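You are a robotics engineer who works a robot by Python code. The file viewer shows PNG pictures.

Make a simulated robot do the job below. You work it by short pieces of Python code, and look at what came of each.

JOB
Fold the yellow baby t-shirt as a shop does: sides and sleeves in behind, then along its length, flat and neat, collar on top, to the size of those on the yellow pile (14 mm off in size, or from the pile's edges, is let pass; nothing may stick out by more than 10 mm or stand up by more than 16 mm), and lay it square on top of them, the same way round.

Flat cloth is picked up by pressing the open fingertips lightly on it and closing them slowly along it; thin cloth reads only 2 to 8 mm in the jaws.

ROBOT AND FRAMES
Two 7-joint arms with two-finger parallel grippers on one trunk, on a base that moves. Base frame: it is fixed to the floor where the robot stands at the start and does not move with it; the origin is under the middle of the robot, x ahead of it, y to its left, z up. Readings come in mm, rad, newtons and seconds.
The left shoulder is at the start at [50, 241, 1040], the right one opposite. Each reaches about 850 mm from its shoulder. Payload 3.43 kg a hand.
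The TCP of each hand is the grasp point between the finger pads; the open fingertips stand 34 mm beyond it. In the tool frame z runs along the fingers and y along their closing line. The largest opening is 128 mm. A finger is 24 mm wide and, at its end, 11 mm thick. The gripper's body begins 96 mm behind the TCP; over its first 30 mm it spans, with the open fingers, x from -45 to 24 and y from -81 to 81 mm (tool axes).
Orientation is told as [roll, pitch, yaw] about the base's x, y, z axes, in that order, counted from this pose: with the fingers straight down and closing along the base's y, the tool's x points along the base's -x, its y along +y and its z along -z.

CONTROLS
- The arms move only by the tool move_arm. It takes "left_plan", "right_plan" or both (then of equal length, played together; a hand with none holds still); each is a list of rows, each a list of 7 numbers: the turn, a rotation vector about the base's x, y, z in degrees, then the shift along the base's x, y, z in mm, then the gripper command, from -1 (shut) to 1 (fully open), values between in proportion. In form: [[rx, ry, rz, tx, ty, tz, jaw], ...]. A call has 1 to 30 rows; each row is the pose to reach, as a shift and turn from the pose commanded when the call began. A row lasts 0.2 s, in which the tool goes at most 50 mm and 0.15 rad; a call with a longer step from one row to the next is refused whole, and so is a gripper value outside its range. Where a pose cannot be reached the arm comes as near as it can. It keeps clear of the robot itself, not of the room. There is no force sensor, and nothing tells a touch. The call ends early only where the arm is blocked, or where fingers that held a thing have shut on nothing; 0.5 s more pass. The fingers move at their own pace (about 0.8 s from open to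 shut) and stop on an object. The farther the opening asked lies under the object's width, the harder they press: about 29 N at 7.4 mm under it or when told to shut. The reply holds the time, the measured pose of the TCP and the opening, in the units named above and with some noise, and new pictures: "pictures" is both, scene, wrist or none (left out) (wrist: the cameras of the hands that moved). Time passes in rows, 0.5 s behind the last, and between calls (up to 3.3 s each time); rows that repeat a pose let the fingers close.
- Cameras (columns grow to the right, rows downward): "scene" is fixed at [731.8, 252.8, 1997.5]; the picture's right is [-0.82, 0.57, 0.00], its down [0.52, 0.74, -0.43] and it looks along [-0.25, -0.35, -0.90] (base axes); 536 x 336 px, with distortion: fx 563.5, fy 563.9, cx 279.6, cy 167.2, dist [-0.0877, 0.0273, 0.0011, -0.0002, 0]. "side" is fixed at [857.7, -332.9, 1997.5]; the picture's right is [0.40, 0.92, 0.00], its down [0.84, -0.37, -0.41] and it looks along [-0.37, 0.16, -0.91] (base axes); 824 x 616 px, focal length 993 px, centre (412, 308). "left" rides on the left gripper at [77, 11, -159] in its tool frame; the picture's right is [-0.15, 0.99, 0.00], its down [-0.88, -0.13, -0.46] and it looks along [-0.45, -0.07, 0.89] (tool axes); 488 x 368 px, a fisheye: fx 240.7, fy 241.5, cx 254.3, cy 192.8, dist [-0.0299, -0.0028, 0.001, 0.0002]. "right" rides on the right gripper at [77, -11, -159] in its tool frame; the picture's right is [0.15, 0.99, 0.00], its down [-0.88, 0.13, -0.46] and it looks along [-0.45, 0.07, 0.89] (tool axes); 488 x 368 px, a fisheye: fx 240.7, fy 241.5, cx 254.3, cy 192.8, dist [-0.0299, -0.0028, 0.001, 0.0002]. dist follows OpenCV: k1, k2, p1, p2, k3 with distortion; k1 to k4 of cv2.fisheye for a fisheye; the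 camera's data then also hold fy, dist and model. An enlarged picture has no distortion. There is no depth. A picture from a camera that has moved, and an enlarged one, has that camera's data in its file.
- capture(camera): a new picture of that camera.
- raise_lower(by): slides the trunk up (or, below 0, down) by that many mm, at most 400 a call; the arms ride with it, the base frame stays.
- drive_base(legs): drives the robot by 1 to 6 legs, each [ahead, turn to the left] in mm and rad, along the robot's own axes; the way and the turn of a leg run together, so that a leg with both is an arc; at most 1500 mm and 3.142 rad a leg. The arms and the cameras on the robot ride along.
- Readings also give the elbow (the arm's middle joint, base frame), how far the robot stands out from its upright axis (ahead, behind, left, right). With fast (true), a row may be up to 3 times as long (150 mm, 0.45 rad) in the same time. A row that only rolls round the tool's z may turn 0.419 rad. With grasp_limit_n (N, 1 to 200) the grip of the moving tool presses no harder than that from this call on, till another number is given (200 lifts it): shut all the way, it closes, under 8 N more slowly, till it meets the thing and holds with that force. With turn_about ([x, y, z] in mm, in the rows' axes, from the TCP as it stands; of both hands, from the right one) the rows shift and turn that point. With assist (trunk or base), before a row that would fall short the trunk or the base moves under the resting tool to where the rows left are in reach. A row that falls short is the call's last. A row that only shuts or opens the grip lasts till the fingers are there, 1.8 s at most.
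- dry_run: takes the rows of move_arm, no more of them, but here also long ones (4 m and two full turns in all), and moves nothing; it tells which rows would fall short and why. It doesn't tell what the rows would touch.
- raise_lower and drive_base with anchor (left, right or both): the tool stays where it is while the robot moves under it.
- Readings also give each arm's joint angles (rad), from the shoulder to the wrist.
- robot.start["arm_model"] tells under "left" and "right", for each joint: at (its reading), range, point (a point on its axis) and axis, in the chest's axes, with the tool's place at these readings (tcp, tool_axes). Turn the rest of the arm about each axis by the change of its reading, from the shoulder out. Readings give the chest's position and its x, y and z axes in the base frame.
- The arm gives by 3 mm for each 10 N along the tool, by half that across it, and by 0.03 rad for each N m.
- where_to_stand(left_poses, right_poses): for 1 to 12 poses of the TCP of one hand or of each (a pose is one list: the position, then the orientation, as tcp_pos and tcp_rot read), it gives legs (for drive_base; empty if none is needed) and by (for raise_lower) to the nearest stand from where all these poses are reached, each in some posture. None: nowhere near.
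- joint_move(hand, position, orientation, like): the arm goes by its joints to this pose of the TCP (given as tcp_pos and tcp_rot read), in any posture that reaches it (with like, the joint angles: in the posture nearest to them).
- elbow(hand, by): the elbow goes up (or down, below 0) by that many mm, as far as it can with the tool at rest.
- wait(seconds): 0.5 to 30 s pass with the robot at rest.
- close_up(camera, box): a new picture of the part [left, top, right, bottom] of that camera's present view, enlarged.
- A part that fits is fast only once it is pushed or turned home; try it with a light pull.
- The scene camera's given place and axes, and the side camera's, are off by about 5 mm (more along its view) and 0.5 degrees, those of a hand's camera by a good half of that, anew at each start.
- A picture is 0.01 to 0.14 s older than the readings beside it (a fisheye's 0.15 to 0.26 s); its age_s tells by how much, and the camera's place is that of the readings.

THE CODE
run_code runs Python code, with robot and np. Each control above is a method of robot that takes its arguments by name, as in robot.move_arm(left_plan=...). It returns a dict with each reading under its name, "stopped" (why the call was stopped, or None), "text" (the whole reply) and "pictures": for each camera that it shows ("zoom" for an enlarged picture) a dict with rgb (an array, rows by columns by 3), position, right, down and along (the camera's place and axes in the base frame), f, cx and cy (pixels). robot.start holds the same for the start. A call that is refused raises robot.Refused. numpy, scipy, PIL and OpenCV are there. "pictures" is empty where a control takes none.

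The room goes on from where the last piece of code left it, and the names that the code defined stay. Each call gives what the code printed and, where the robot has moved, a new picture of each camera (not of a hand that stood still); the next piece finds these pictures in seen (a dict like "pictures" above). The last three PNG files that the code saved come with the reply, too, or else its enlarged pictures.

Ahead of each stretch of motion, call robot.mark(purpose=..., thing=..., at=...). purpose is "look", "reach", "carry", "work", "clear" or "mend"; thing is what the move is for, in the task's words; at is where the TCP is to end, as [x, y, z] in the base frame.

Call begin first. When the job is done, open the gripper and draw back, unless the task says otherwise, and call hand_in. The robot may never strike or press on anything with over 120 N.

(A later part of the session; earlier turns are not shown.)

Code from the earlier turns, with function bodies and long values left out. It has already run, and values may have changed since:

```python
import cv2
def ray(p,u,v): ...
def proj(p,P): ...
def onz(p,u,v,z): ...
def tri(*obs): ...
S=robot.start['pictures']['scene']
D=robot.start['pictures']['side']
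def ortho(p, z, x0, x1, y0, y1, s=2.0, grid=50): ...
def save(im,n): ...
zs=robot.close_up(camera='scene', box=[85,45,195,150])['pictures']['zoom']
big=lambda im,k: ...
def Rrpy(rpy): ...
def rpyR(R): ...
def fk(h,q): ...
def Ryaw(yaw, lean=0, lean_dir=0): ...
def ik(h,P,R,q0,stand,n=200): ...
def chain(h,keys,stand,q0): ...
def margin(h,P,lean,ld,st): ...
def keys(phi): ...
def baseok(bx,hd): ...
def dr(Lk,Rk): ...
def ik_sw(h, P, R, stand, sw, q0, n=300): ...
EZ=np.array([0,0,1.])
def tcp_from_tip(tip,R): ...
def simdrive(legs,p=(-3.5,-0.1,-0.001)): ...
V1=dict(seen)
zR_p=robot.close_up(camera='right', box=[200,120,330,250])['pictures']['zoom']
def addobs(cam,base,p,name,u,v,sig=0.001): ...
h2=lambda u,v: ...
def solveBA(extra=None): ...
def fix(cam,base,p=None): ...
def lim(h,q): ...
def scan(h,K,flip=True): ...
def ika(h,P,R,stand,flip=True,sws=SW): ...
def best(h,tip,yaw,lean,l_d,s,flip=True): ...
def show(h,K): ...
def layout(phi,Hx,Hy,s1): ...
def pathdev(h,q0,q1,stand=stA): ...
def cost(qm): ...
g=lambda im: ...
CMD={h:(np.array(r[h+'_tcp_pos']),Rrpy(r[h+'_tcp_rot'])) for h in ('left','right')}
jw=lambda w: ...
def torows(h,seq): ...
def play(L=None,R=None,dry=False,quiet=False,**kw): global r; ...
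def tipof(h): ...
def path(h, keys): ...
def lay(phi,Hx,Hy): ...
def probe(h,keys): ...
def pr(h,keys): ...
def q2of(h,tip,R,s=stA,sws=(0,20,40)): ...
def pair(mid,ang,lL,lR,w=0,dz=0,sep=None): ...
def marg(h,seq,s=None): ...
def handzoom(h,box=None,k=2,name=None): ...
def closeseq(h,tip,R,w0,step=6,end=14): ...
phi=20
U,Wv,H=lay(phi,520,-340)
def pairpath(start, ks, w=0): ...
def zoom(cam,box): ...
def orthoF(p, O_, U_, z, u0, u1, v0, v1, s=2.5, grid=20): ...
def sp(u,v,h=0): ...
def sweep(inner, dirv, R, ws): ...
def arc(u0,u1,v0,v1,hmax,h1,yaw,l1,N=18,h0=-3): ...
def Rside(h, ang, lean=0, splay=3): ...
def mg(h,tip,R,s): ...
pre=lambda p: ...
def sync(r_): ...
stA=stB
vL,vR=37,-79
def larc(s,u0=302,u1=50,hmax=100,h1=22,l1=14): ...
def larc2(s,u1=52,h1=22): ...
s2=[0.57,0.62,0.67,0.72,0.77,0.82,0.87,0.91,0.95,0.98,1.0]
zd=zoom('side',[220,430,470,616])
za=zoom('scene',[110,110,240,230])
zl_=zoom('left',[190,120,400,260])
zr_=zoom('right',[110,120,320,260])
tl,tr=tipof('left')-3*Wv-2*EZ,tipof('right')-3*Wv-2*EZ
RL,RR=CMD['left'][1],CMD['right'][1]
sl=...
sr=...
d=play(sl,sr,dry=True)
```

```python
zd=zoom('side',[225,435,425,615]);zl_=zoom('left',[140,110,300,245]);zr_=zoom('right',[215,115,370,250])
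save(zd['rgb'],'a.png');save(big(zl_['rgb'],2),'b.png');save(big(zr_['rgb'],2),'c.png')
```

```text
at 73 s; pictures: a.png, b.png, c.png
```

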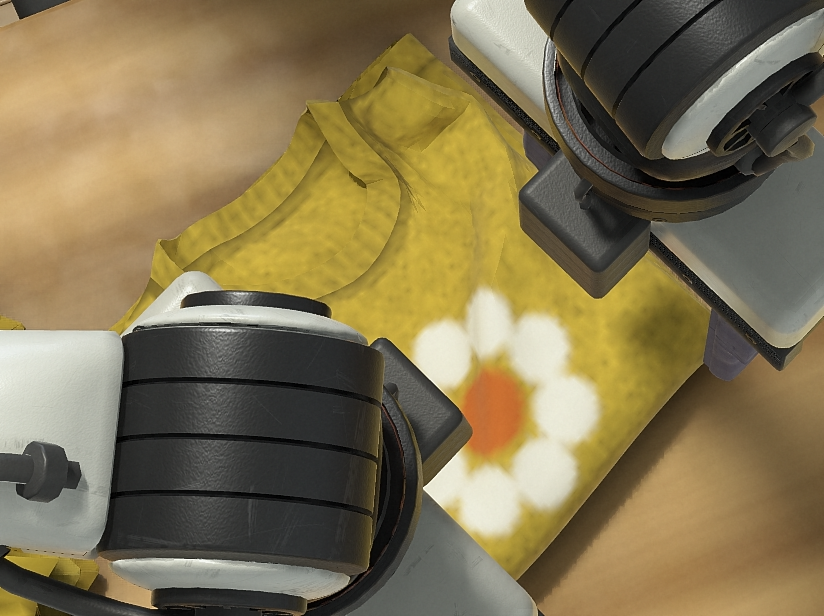

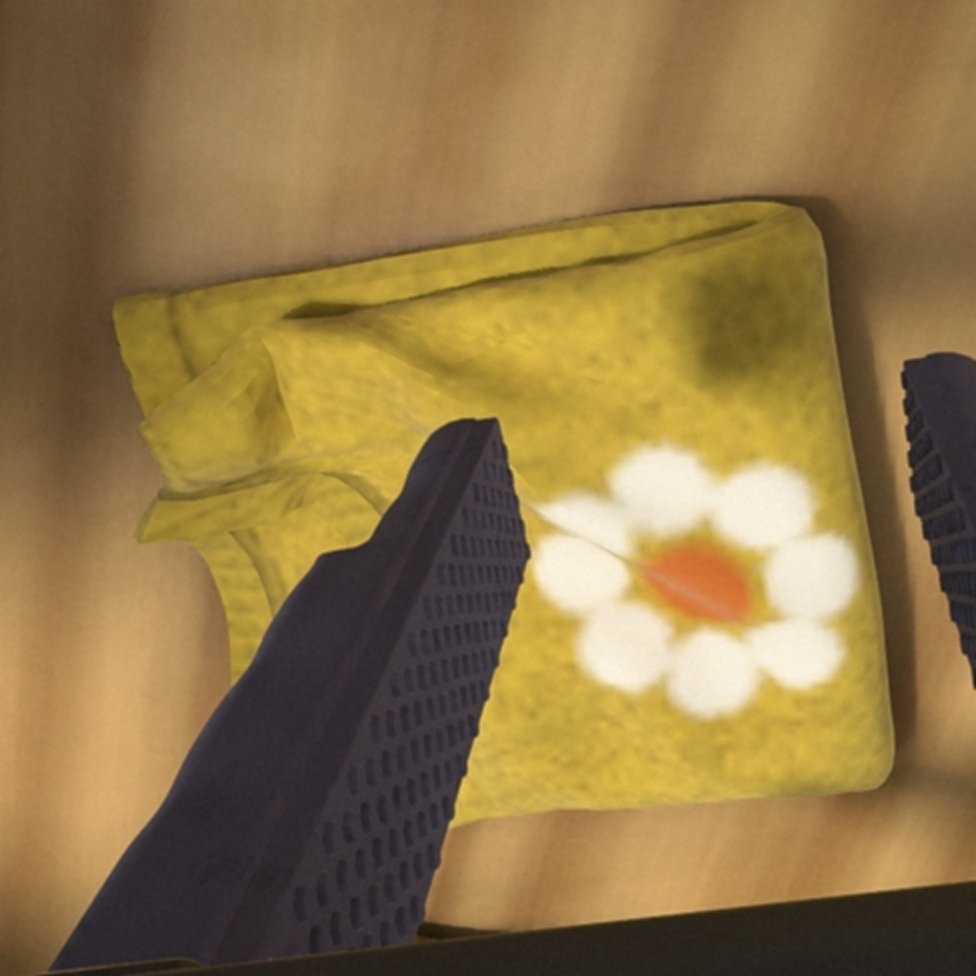

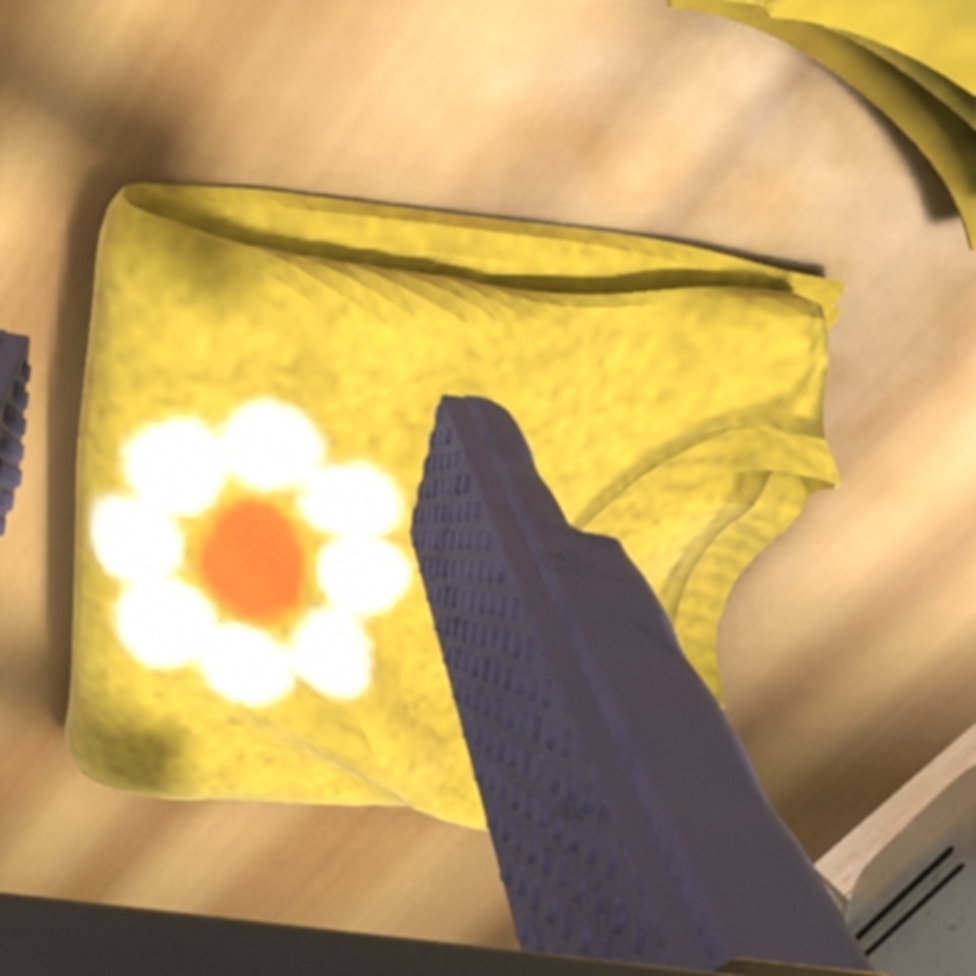

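```python
from scipy.ndimage import gaussian_filter, uniform_filter
def warp(p,O_,U_,z,u0,u1,v0,v1,s):
    W_=np.array([-U_[1],U_[0],0]);us=np.arange(u1,u0,-1/s);vs=np.arange(v1,v0,-1/s)
    A_,B_=np.meshgrid(us,vs,indexing='ij');P=np.array([O_[0],O_[1],z])+A_.reshape(-1,1)*U_+B_.reshape(-1,1)*W_
    uv=proj(p,P).astype(np.float32)
    return cv2.remap(np.ascontiguousarray(p['rgb']),uv[:,0].reshape(A_.shape),uv[:,1].reshape(A_.shape),cv2.INTER_LINEAR).astype(np.float32)
def sweepH(views,O_,U_,zs_,box,s=1.5,win=6):
    sc=[]
    for z in zs_:
        fs=[];ms=[]
        for p in views:
            im=warp(p,O_,U_,z,*box,s);g=np.log(im[...,0]+im[...,1]+20)
            m=((im[...,1]>0.78*im[...,0])&(im[...,2]<0.55*im[...,1])&(im[...,1]>45))|(im.min(2)>170)|((im[...,0]>1.5*im[...,1])&(im[...,0]>150))
            m=cv2.erode(m.astype(np.uint8),np.ones((5,5),np.uint8)).astype(np.float32)
            f=gaussian_filter(g,0.9*s)-gaussian_filter(g,2.6*s);f=f/np.sqrt(gaussian_filter(f*f,3*s)+2e-5)
            fs.append(f*m);ms.append(m)
        num=0;den=0
        for i in range(len(fs)):
            for j in range(i): num=num+gaussian_filter(fs[i]*fs[j],win*s);den=den+gaussian_filter(ms[i]*ms[j],win*s)
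        sc.append(num/(den+0.35))
    sc=np.array(sc);return np.array(zs_)[sc.argmax(0)],sc.max(0)
def showH(Hm,C,base,box,s=1.5,step=12,thr=0.2):
    u0,u1,v0,v1=box;print('u\\v ',' '.join('%4d'%v for v in np.arange(v1-8,v0,-step)))
    for u in np.arange(u1-8,u0,-step):
        print('%4d'%u,' '.join(('%4d'%round(Hm[int((u1-u)*s),int((v1-v)*s)]-base) if C[int((u1-u)*s),int((v1-v)*s)]>thr else '   .') for v in np.arange(v1-8,v0,-step)))
za=zoom('scene',[125,140,225,220])
TAB=821.2;box=(-25,180,-115,70)
Hm,C=sweepH([zd,zl_,zr_,za],H,U,np.arange(822,866,1.0),box);showH(Hm,C,TAB,box)
save(np.hstack([orthoF(z,H,U,838,-30,190,-120,70,s=2.2) for z in (zd,zl_,zr_)]),'c.png')
```

```text
u\v    62   50   38   26   14    2  -10  -22  -34  -46  -58  -70  -82  -94 -106
 172    .    .    .    .    .    .    .    .    .    .   40   37   22    .    .
 160    .    .    .    .    .    .    .    .    .    .    .   26   24    .    .
 148   26   24   28   28    .    .    .    .    .    .   26   26   27    .    .
 136   31   24   28   29   29   31   22    .    .    .    .   27    .    1    .
 124   39   25   29   27   28    .    .    .    .    .    .    .    .    .    .
 112   34   26    .    .    .    .    .    .    .    .    .    .    .    7    .
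 100   35   28    .    .    .   33    .    .    .    .    .    .   23    .    .
  88   35   27    .    .    .    .    .    .    .    .    .    .    .    8    .
  76   32   28    .    .    .    .    .    .    .    .    .    .    .    7    .
  64    .    .    .    .    .    .    .    .    .    .    .    .    .    .    .
  52    .    .    .    .    .    1    .    .    .    .    .    .    .    .    .
  40   18    .    .    .    .    .    .    .    .    .    .    .    .    .    .
  28    .    .    .    .    .    .    .    .    .    .    .    .    .    .    .
  16    .    .    .    .    .    .    .    .    .    .    .    .    .    .    .
   4    .    .    .    .    .    .    .    .    .    .    .    .    .    .    .
  -8    .    .    .    .    .    .    .    .    .    .    .    .    .    .    .
 -20    .    .    .    .    .    .    .    .    .    .    .    .    .    .    .
at 73 s; pictures: c.png
```

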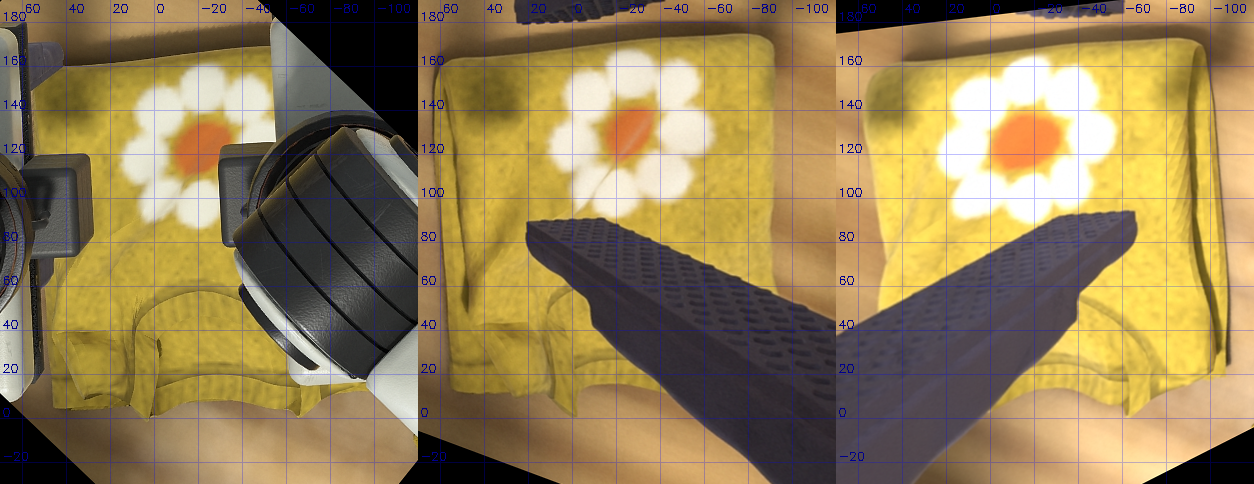

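```python
r=robot.wait(seconds=0.5)
zd=zoom('side',[225,435,425,615]);zl_=zoom('left',[140,110,300,245]);zr_=zoom('right',[215,115,370,250]);za=zoom('scene',[125,140,225,220])
Hm,C=sweepH([zd,zl_,zr_,za],H,U,np.arange(822,866,1.0),box);showH(Hm,C,TAB,box)
save(np.hstack([orthoF(z,H,U,845,-30,190,-120,70,s=2.2) for z in (zd,zl_,zr_)]),'c.png')
```

```text
u\v    62   50   38   26   14    2  -10  -22  -34  -46  -58  -70  -82  -94 -106
 172    .    .    .    .    .    .    .    .    .    .    .   32    .    .    .
 160    .    .    .   25   25   24   25    .    .   25   27   27   25    .    .
 148   24   25   26   28   29   32   26   28    .    .   26   27   27    .    .
 136   30   26   28   29   29   28   26   28   28    .   26   26   26    .    .
 124   32   26   28   28   28   26   30    .    .    .   26   27   27    .    .
 112   32   26   27   27   29   31   28    .    .    .    .    .   26    .    .
 100   32   28   26    .    .   35    .    .    .    .    .    .   24    .    .
  88   32   28   27    .   34   34    .    .    .    .    .    .    .    .    .
  76   30   26   27    .    .    .    .    .    .    .    .    .    .    7    .
  64    .   26   26    .    .    .    .    .    .    .    .    .    .    6    .
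  52    .    .   23   21   16   14    .    .    .    .    .    .    .    .    .
  40   19    .   24   21   15    .    .    .    .    .    .    .    .    .    .
  28   20    .    .   32    .    .    7    7    .    .    .    .    .    .    .
  16    .    .    .    .    .    .    7    6    7    .    .    .    .    .    .
   4    .    7    9   17    .    .    .    5    .   14   17    .    .    .    .
  -8    .    .    1    .    .    .    .    .    .    .    .    .    .    .    .
 -20    .    .    .    .    .    .    .    .    .    .    .    .    .    .    .
at 74 s; pictures: scene, side, c.png
```

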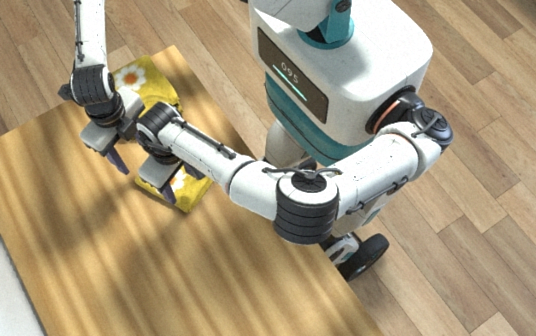

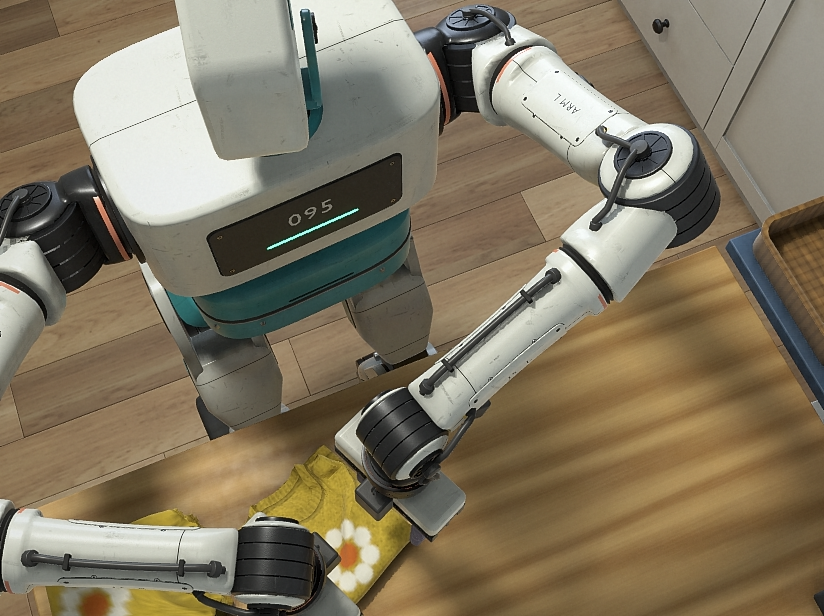

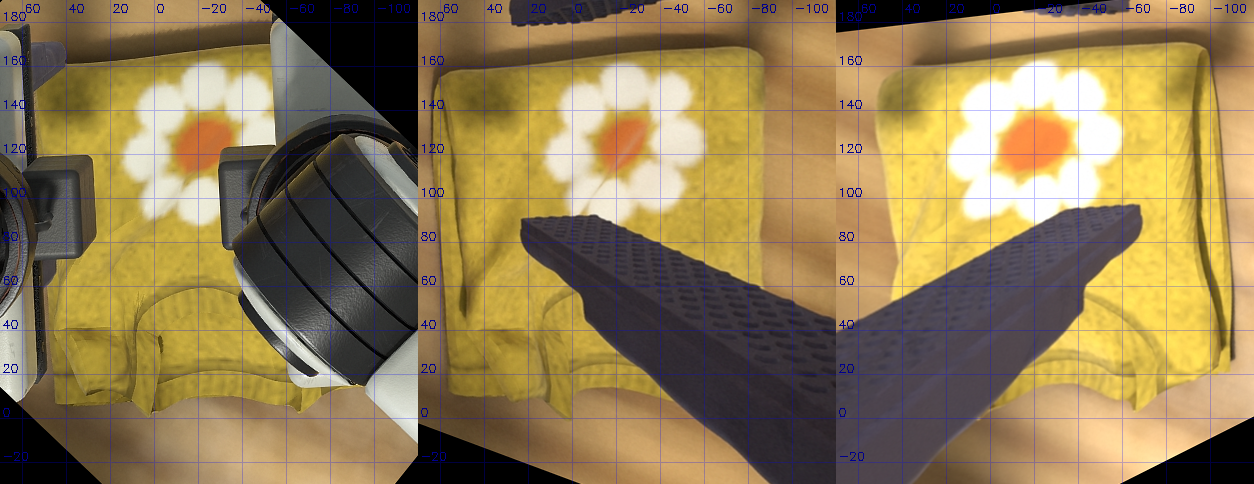

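```python
z1_=zoom('left',[145,130,225,200]);z2_=zoom('side',[280,440,380,515]);z3_=zoom('right',[300,0,470,160])
save(big(z1_['rgb'],2),'a.png');save(z2_['rgb'],'b.png')
pv=[fix('scene',S,zs),fix('side',D,zd0) if 'zd0' in globals() else fix('side',D),fix('right',V1['right'],zR_p),z3_]
PO=np.array([590,-545,0.]);PU=np.array([0,-1,0.])
save(np.hstack([orthoF(z,PO,PU,872,-110,110,-95,95,s=2,grid=10) for z in pv]),'c.png')
```

```text
at 74 s; pictures: a.png, b.png, c.png
```

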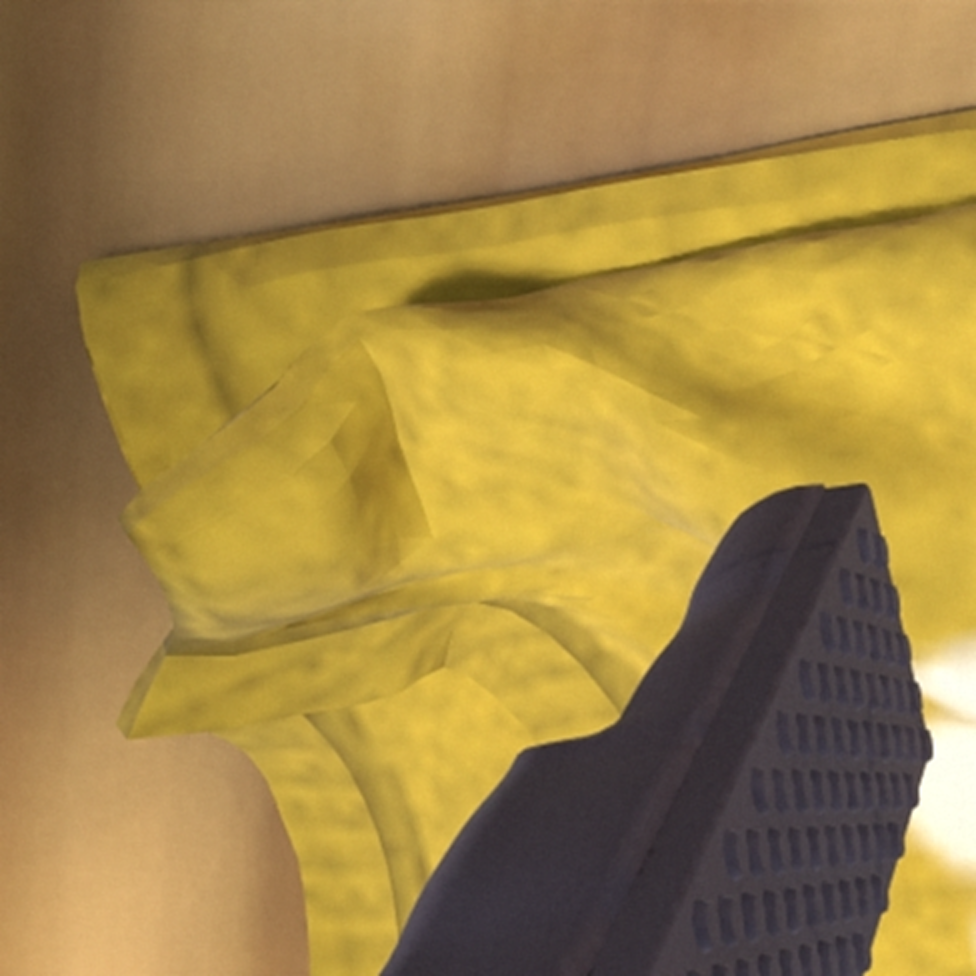

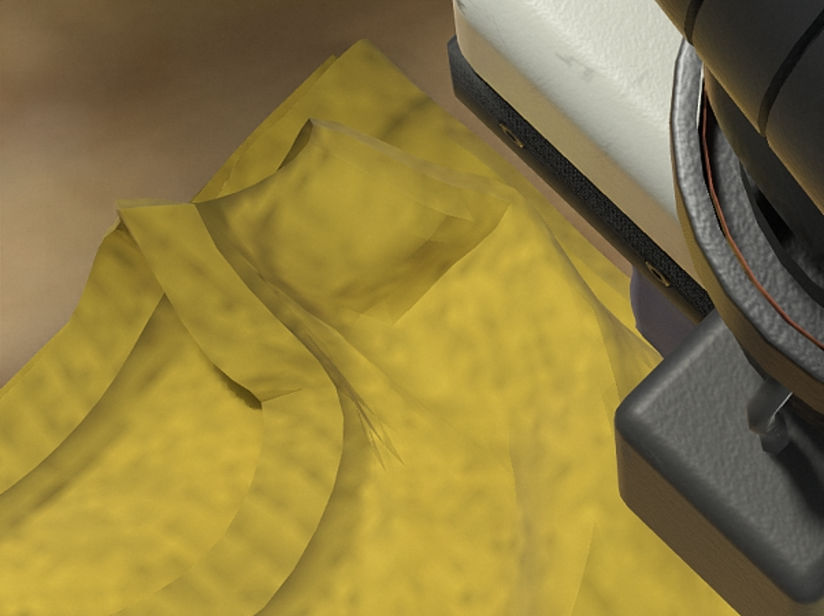

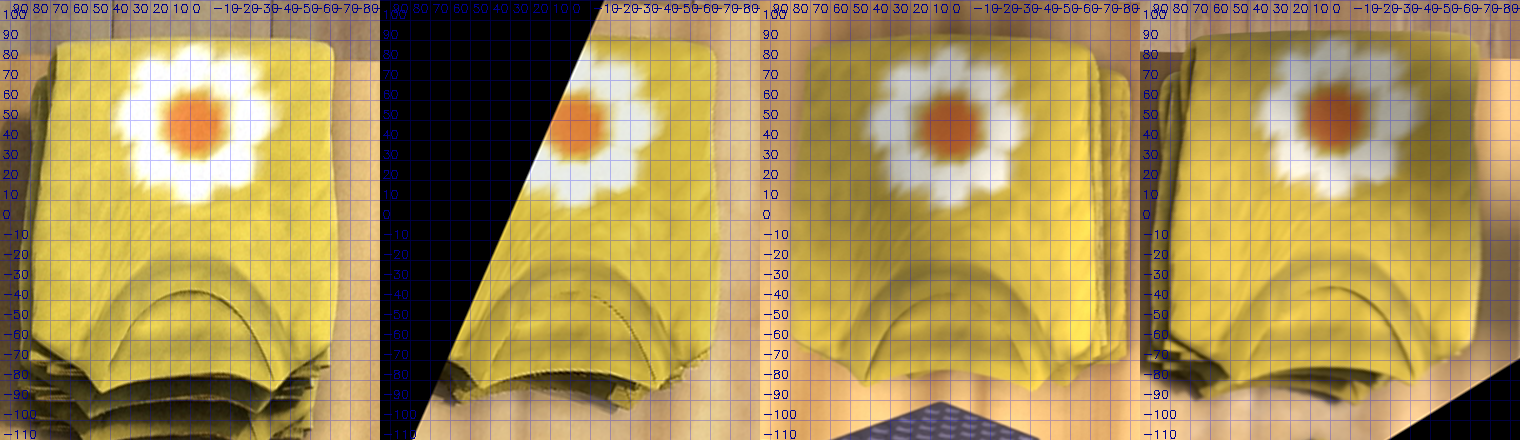

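```python
ang=phi+3.2;U2=np.array([np.cos(np.radians(ang)),np.sin(np.radians(ang)),0]);W2=np.array([-U2[1],U2[0],0])
C2=sp(83,-22.5);C2[2]=TAB
def pk(u,v,h=0): return C2+u*U2+v*W2+h*EZ
RL,RR=Rside('left',ang,0,3),Rside('right',ang,0,3)
sl=path('left',[(4,pk(0,54,38),RL,100),(7,pk(0,54,10),RL,100),(9,pk(0,54,3.5),RL,100)])
sr=path('right',[(4,pk(0,-54,38),RR,100),(7,pk(0,-54,10),RR,100),(9,pk(0,-54,3.5),RR,100)])
d=play(sl,sr,dry=True)
if 'every row' in d['text']:
    robot.mark(purpose='work',thing='yellow baby t-shirt, smooth it flat',at=[float(x) for x in sl[-1][0]])
    play(sl,sr);zl_=handzoom('left',[120,110,380,255]);zr_=handzoom('right',[130,110,390,255])
```

```text
DRY: every row is in reach
left cmd [ 583.7 -281.5  858.7] meas-cmd [-0.4 -0.1  3.8] ang 0.4 width 99.5 [1.98, -0.03, -2.05, 1.78, 1.89, -0.99, 0.4]
right cmd [ 627.7 -384.   858.7] meas-cmd [-0.1  0.2  3.9] ang 0.3 width 100.2 [1.82, 0.77, -1.97, 2.06, 1.66, -1.24, -0.69]
t 75.8 stopped None chest [229.5, -240.3, 1129.8]
at 76 s; pictures: scene, right, left, side, left_z.png, right_z.png
```

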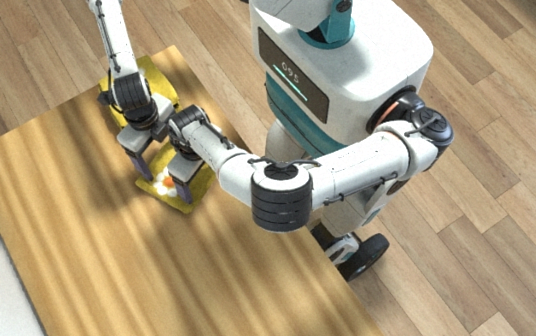

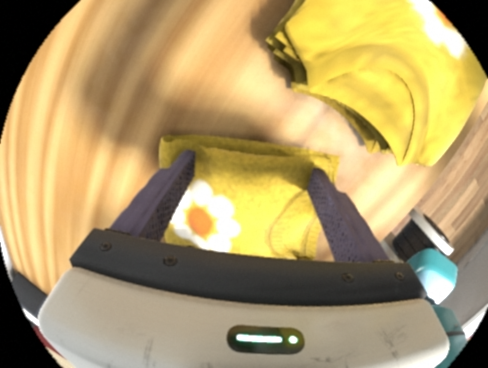

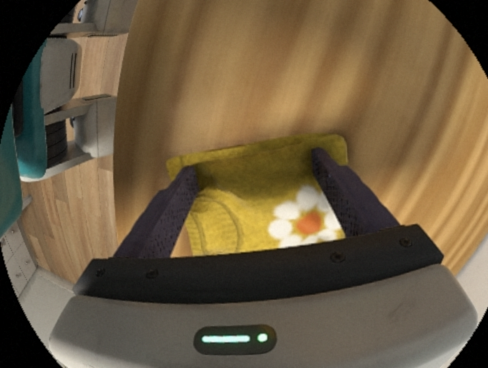

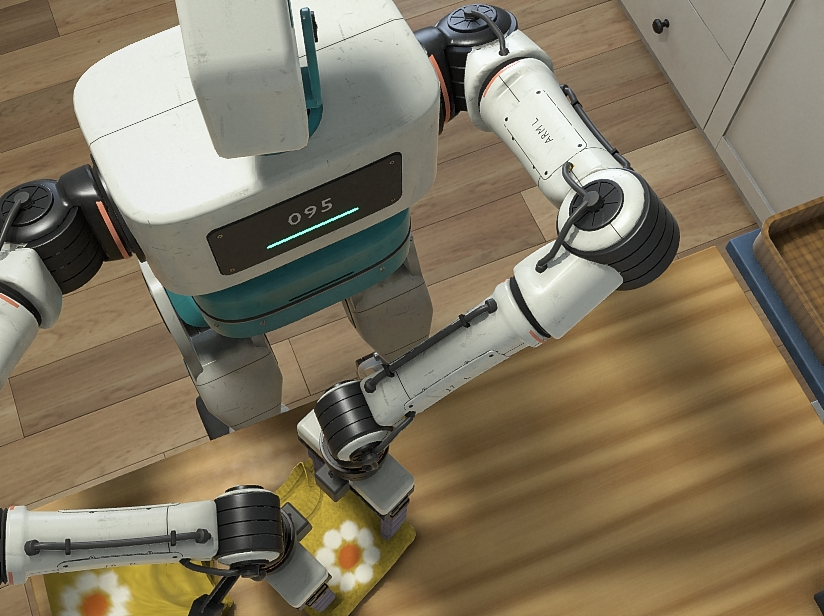

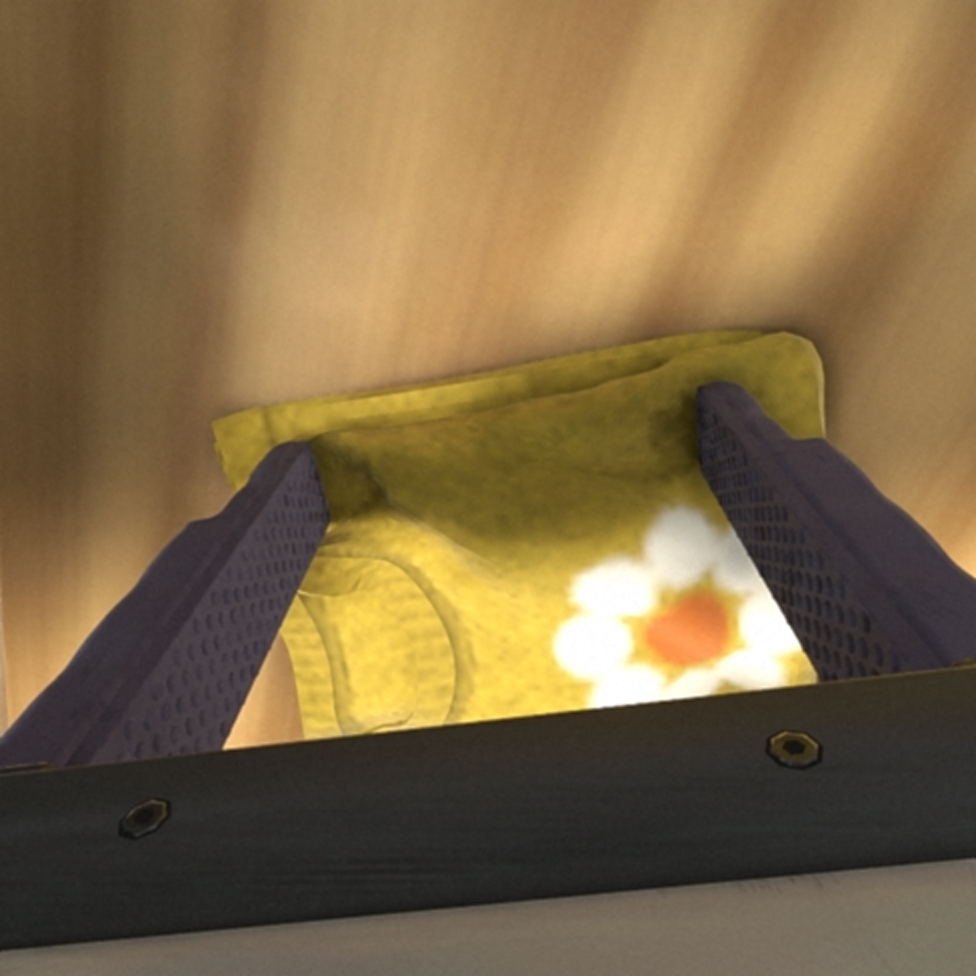

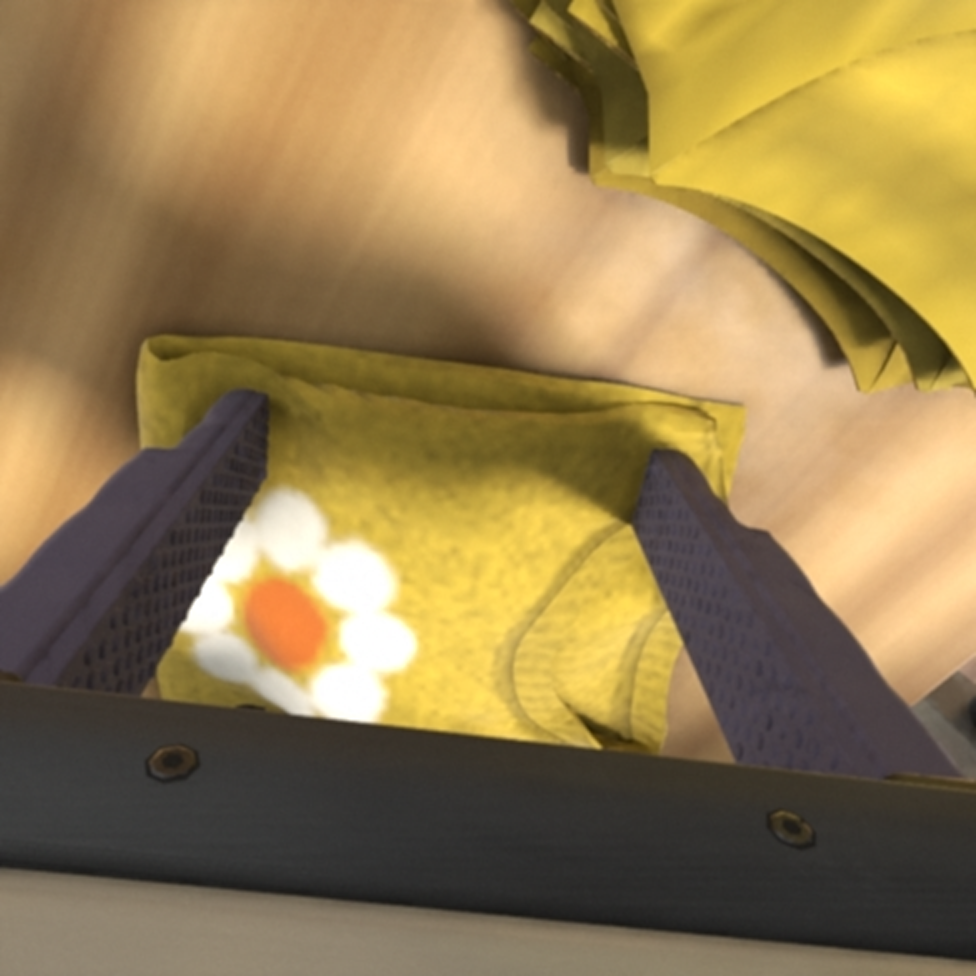

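```python
def spread(sg,R):
    out=[]
    for w,dv in ((100,0),(103.5,1),(107,2),(110.5,3),(114,3.5),(114,3.5)):
        out.append((pk(-(w-100)/2,sg*(54+dv),5.8)-34*R[:,2],R,w))
    return out
play(spread(1,RL),spread(-1,RR))
z1_=zoom('left',[120,110,380,255]);z2_=zoom('right',[130,110,390,255])
robot.mark(purpose='reach',thing='yellow baby t-shirt, folded end',at=[float(x) for x in pk(70,54,34)])
sl=path('left',[(3,pk(-7,57.5,36),RL,114),(7,pk(50,70,85),RL,114),(9,pk(55,72,88),RL,114)]);sr=path('right',[(3,pk(-7,-57.5,36),RR,114),(7,pk(50,-70,85),RR,114),(9,pk(55,-72,88),RR,114)])
play(sl,sr)
zd=zoom('side',[225,435,425,615]);zl_=zoom('left',[110,110,310,250]);zr_=zoom('right',[200,115,400,250]);za=zoom('scene',[125,140,225,220])
Hm,C=sweepH([zd,zl_,zr_,za],H,U,np.arange(822,866,1.0),box);showH(Hm,C,TAB,box)
save(np.hstack([z1_['rgb'],z2_['rgb']]),'a.png');save(np.hstack([zl_['rgb'],zr_['rgb']]),'b.png')
save(np.hstack([orthoF(z,H,U,840,-30,190,-120,70,s=2.2) for z in (zd,zl_,zr_)]),'c.png')
```

```text
left cmd [ 575.9 -281.   861. ] meas-cmd [ 1.3 -1.   2.3] ang 0.4 width 113.8 [1.98, -0.04, -2.04, 1.8, 1.89, -0.99, 0.43]
right cmd [ 622.6 -390.   861. ] meas-cmd [1.1 1.5 2.2] ang 0.4 width 113.5 [1.82, 0.8, -1.97, 2.08, 1.66, -1.25, -0.7]
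t 77.2 stopped None chest [230.4, -240.3, 1129.6]
left cmd [ 627.2 -243.3  943.2] meas-cmd [-0.4 -0.1  0.3] ang 0.1 width 113.8 [2.06, 0.14, -1.95, 1.72, 2.03, -1.18, 0.18]
right cmd [ 685.3 -378.9  943.2] meas-cmd [-0.  -0.7  0.1] ang 0.4 width 113.8 [1.93, 0.7, -1.87, 1.8, 1.87, -1.41, -0.88]
t 79.3 stopped None chest [230.6, -240.6, 1129.6]
u\v    62   50   38   26   14    2  -10  -22  -34  -46  -58  -70  -82  -94 -106
 172    .    .    .    .    .   18    .    .    .    .    .    .    .    .    .
 160    .    .    .   21   20   19    .    .    .    .   22   22    .   14    .
 148    .    .   21   22   22    .    .   20   20    .   21   21    .   16    .
 136   38   20   22   22   22   22   17   18   20    .    .   19   20   16    .
 124   39   22   21   21   22    .   15    .   19    .   19   20   22   16    .
 112   39   35   22   22   23   25   13   13    .    .   20   21   22   22    .
 100   38   21   22   24   24   19   13    .    .    .   20   20   21   20    .
  88   38   19   25   25    .    .   14   16   22   24   21   20   20   16    7
  76    .    9    .    .    .   18   14   16   22   23   22   19   19   17    7
  64    .    .   23    .   20    .   14   16   21   22    .   18   17   17    .
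  52    .    .   22    .   19   15   13   14   16   19    .    .    .   13    .
  40    .    .   21    .   20   19   14    .   15   17    .    9   27   14    .
  28    .    .    .    .    .    .    .    .    .   14    .   12   12   14   12
  16    .    .    .    .    .    .    .    .    .    .   13   13   12   13   12
   4    .    .   12   17    .    .    .    .    .    .   13   13   12   12    .
  -8    .    1    1    .    .    .    .    .    .    .    .    .    .    .    .
 -20    .    .    .    .    .    .    .    .    .    .    .    .    .    .    .
at 79 s; pictures: scene, right, left, side, a.png, b.png, c.png
```

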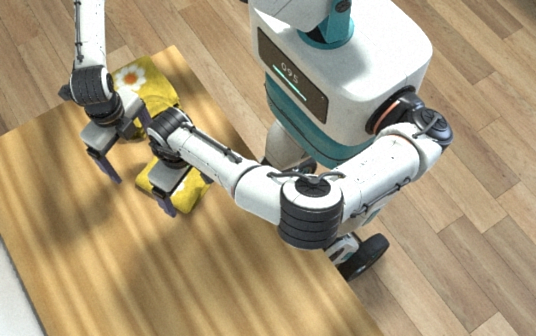

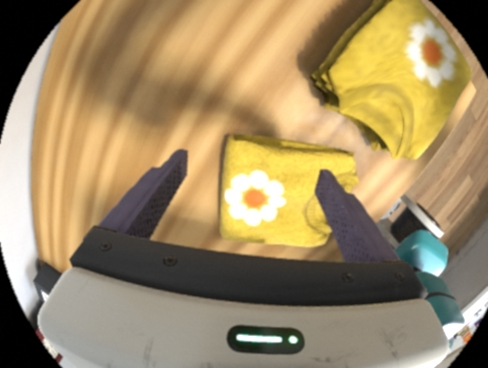

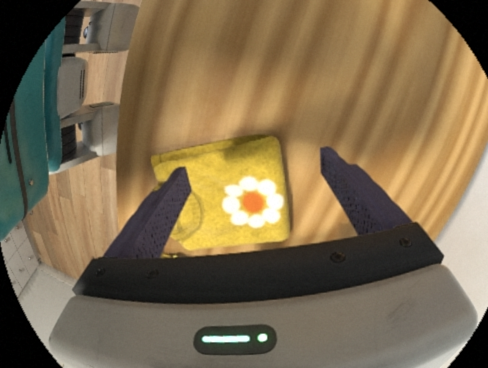

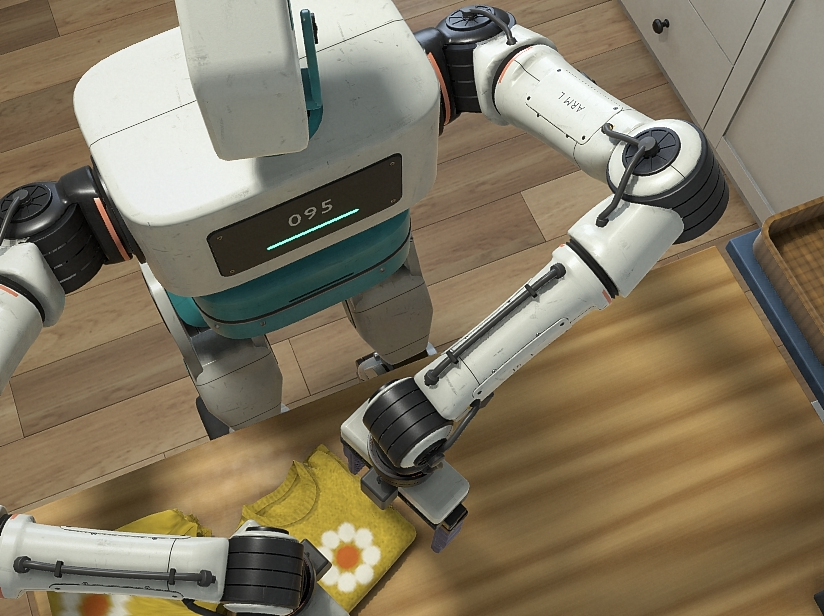

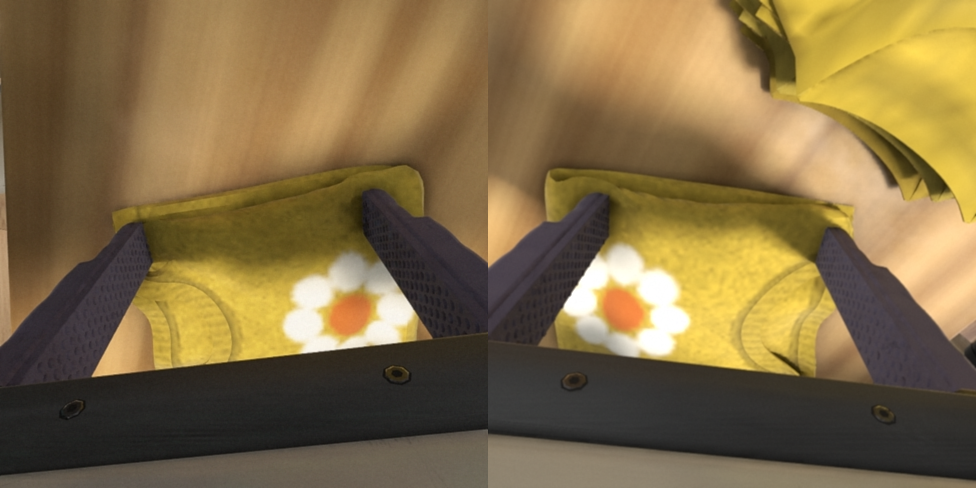

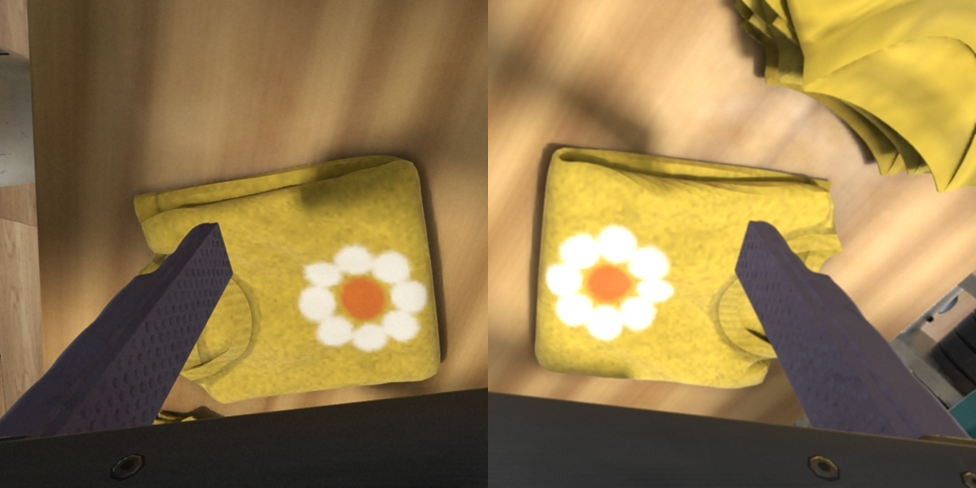

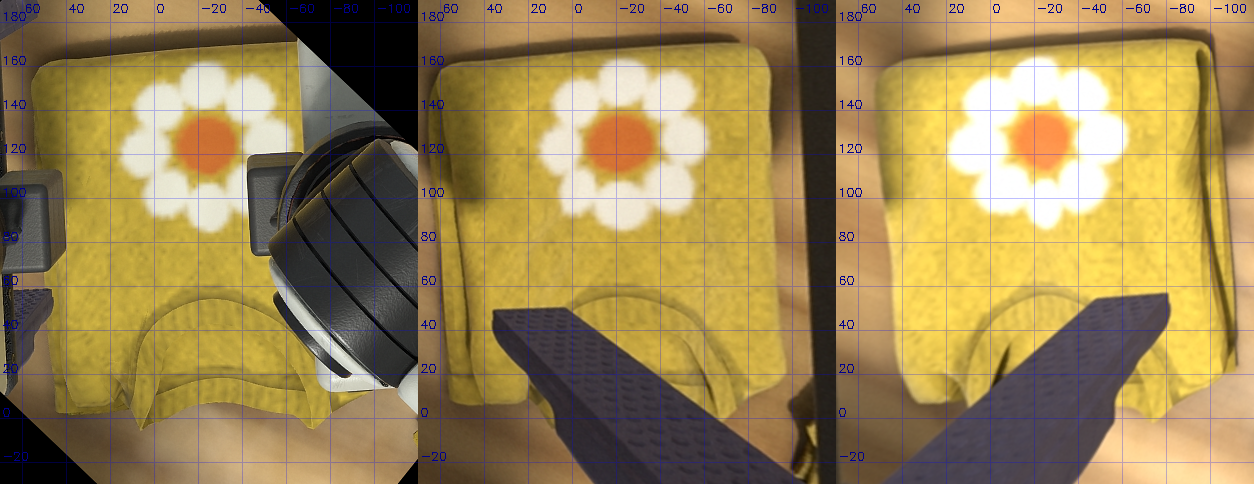

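```python
zh1=zoom('side',[300,170,480,400]);zh2=zoom('left',[0,0,130,200]);zc=zoom('side',[235,440,345,535])
save(zh1['rgb'],'a.png');save(big(zh2['rgb'],2),'b.png');save(zc['rgb'],'c.png')
```

```text
at 79 s; pictures: a.png, b.png, c.png
```

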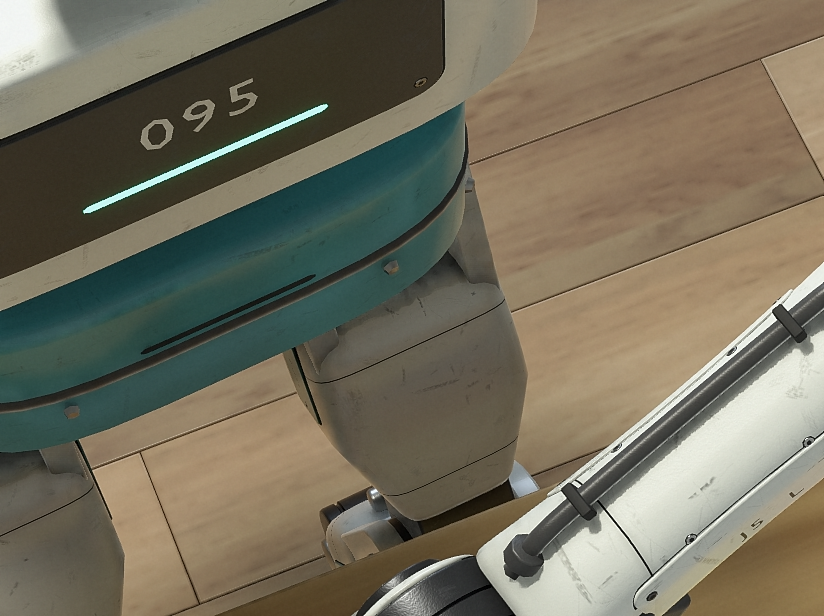

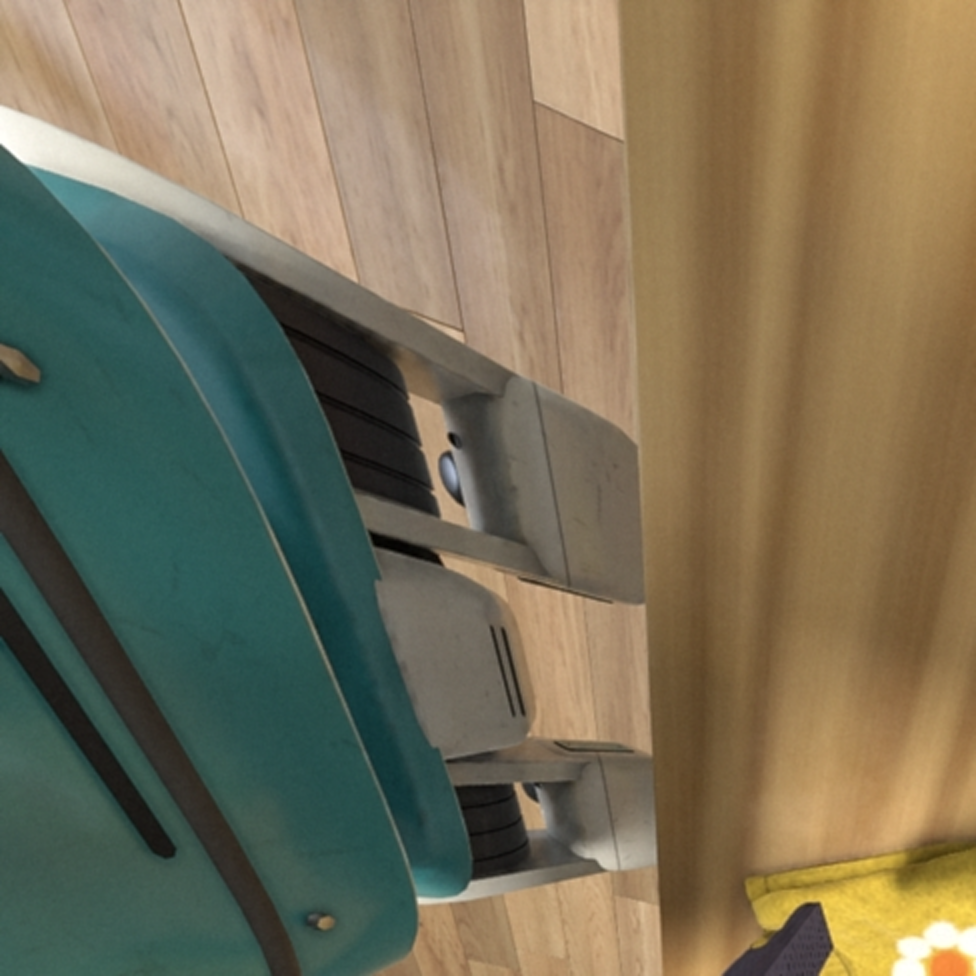

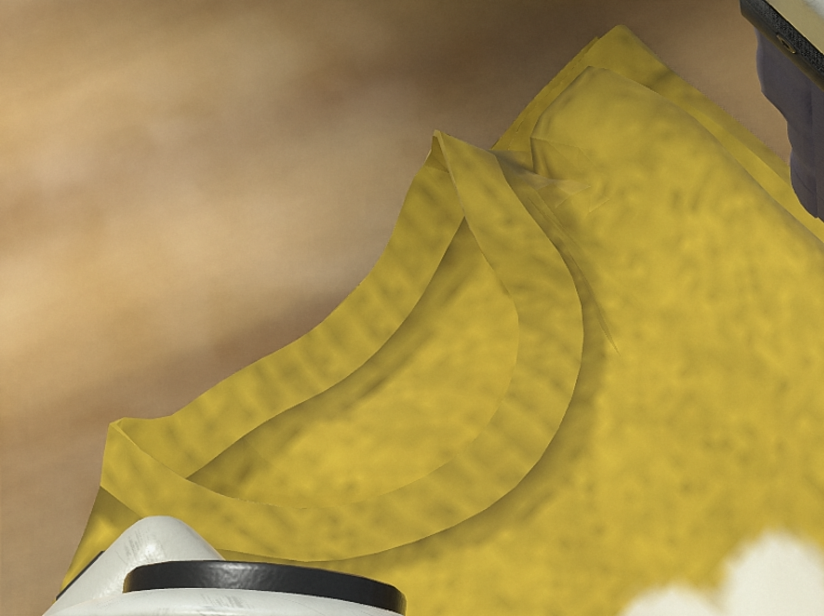

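```python
def rel(p,s=stA):
    c,s_=np.cos(np.radians(s[2])),np.sin(np.radians(s[2]));d=p-[s[0],s[1],0];return np.array([c*d[0]+s_*d[1],-s_*d[0]+c*d[1],d[2]])
for n,a_,b_ in (('boltL',(391,267),(35,373)),('boltR',(72,412),(328,921)),('thigh out',(505,300),(538,386)),('thigh in',(313,381),(568,586))):
    X,e=tri((zh1,*a_),(zh2,*h2(*b_)));print(n,rel(X),e)
print('table edge',onz(zh2,*h2(622,10),TAB),onz(zh2,*h2(658,900),TAB))
for z in (960,930):
    print(z,[rel(onz(zh1,u,v,z))[:2] for u,v in ((400,290),(440,258),(462,215),(468,180))])
```

```text
boltL [133.   80.6 921. ] [1.0, 1.0]
boltR [133.6 -77.1 922.7] [0.7, 0.7]
thigh out [ 31.5 195.7 586.4] [1.2, 1.2]
thigh in [ 24.1  73.4 580.5] [1.5, 1.5]
table edge [454.7  -3.1 821.2] [ 446.  -324.1  821.2]
960 [array([162.6,  70.6]), array([156.6,  93. ]), array([142.1, 111.1]), array([127.8, 121.4])]
930 [array([149.3,  76.3]), array([143.1,  99.4]), array([128.2, 118. ]), array([113.5, 128.6])]
at 79 s; pictures: none, as the robot has not moved
```

```python
HALF=54
def pair2(mid,ang,lean=0,w=0,half=None,splay=3):
    half=half or HALF;wv=np.array([-np.sin(np.radians(ang)),np.cos(np.radians(ang)),0]);out=[]
    for h,sg in (('left',1),('right',-1)):
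        R=Rside(h,ang,lean,splay);out.append((np.array(mid,float)+sg*half*wv-34*R[:,2],R,w))
    return out
def mg2(mid,ang,lean,hd):
    o=[]
    for h,(P,R,w) in zip(('left','right'),pair2(mid,ang,lean)):
        Q,M,D0,El=ika(h,P,R,(231,-241,hd,1130));m=M.min(1);i=m.argmax();o.append('%5.2f/%d'%(m[i],M[i].argmin()+1))
    return ' '.join(o)
for mid,an in (((630,-380,1035),-30),((620,-390,1035),-35),((600,-380,1035),-40),((610,-400,1035),-30),((600,-390,1035),-20)):
    print(mid,an,[mg2(mid,an,0,hd) for hd in (3,-20,-45)])
for hd in (-42,-46,-50):
    print(hd,[mg2(m,-91,l,hd) for m,l in (((590,-450,1035),0),((590,-530,960),-8),((590,-603,895),0),((590,-603,895),-10),((590,-603,895),-15),((590,-550,885),0))])
```

```text
(630, -380, 1035) -30 [' 0.13/2  0.47/4', ' 0.55/5  0.57/6', ' 0.43/6  0.11/2']
(620, -390, 1035) -35 [' 0.09/2  0.41/4', ' 0.55/5  0.58/6', ' 0.44/3  0.17/2']
(600, -380, 1035) -40 [' 0.14/2  0.34/4', ' 0.55/6  0.59/6', ' 0.43/6  0.22/2']
(610, -400, 1035) -30 [' 0.09/2  0.39/4', ' 0.56/5  0.58/6', ' 0.47/1  0.21/2']
(600, -390, 1035) -20 [' 0.17/2  0.39/4', ' 0.57/6  0.58/6', ' 0.41/4  0.20/2']
-42 [' 0.51/6  0.40/2', ' 0.41/2  0.62/2', ' 0.34/2  0.67/2', ' 0.07/2  0.68/6', '-0.12/4  0.70/6', ' 0.53/2  0.60/2']
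-46 [' 0.48/3  0.32/2', ' 0.46/3  0.54/2', ' 0.46/2  0.58/2', ' 0.25/2  0.63/2', ' 0.04/4  0.65/2', ' 0.62/2  0.52/2']
-50 [' 0.48/6  0.24/2', ' 0.47/6  0.45/2', ' 0.56/2  0.50/2', ' 0.36/6  0.54/2', ' 0.21/4  0.56/6', ' 0.63/3  0.43/2']
at 79 s; pictures: none, as the robot has not moved
```

```python
RL,RR=Rside('left',ang,-7,3),Rside('right',ang,-7,3)
vL,vR=52.3,-55.7
sl=path('left',[(4,pk(70,vL,32),RL,42),(7,pk(70,vL,1.5),RL,42)]);sr=path('right',[(4,pk(70,vR,32),RR,42),(7,pk(70,vR,1.5),RR,42)])
d=play(sl,sr,dry=True)
if 'every row' in d['text']:
    robot.mark(purpose='reach',thing='yellow baby t-shirt, folded end',at=[float(x) for x in sl[-1][0]])
    play(sl,sr);zl_=handzoom('left');zr_=handzoom('right')
```

```text
DRY: every row is in reach
left cmd [ 652.5 -253.8  856.4] meas-cmd [-0.  -0.6  2.9] ang 0.2 width 41.8 [1.83, 0.08, -2.02, 1.51, 2.0, -1.12, 0.03]
right cmd [ 696.5 -356.4  856.4] meas-cmd [ 0.1 -0.2  2.6] ang 0.2 width 42.5 [1.75, 0.53, -1.94, 1.61, 1.84, -1.36, -0.92]
t 81.2 stopped None chest [230.0, -240.4, 1130.6]
at 81 s; pictures: scene, right, left, side, left_z.png, right_z.png
```

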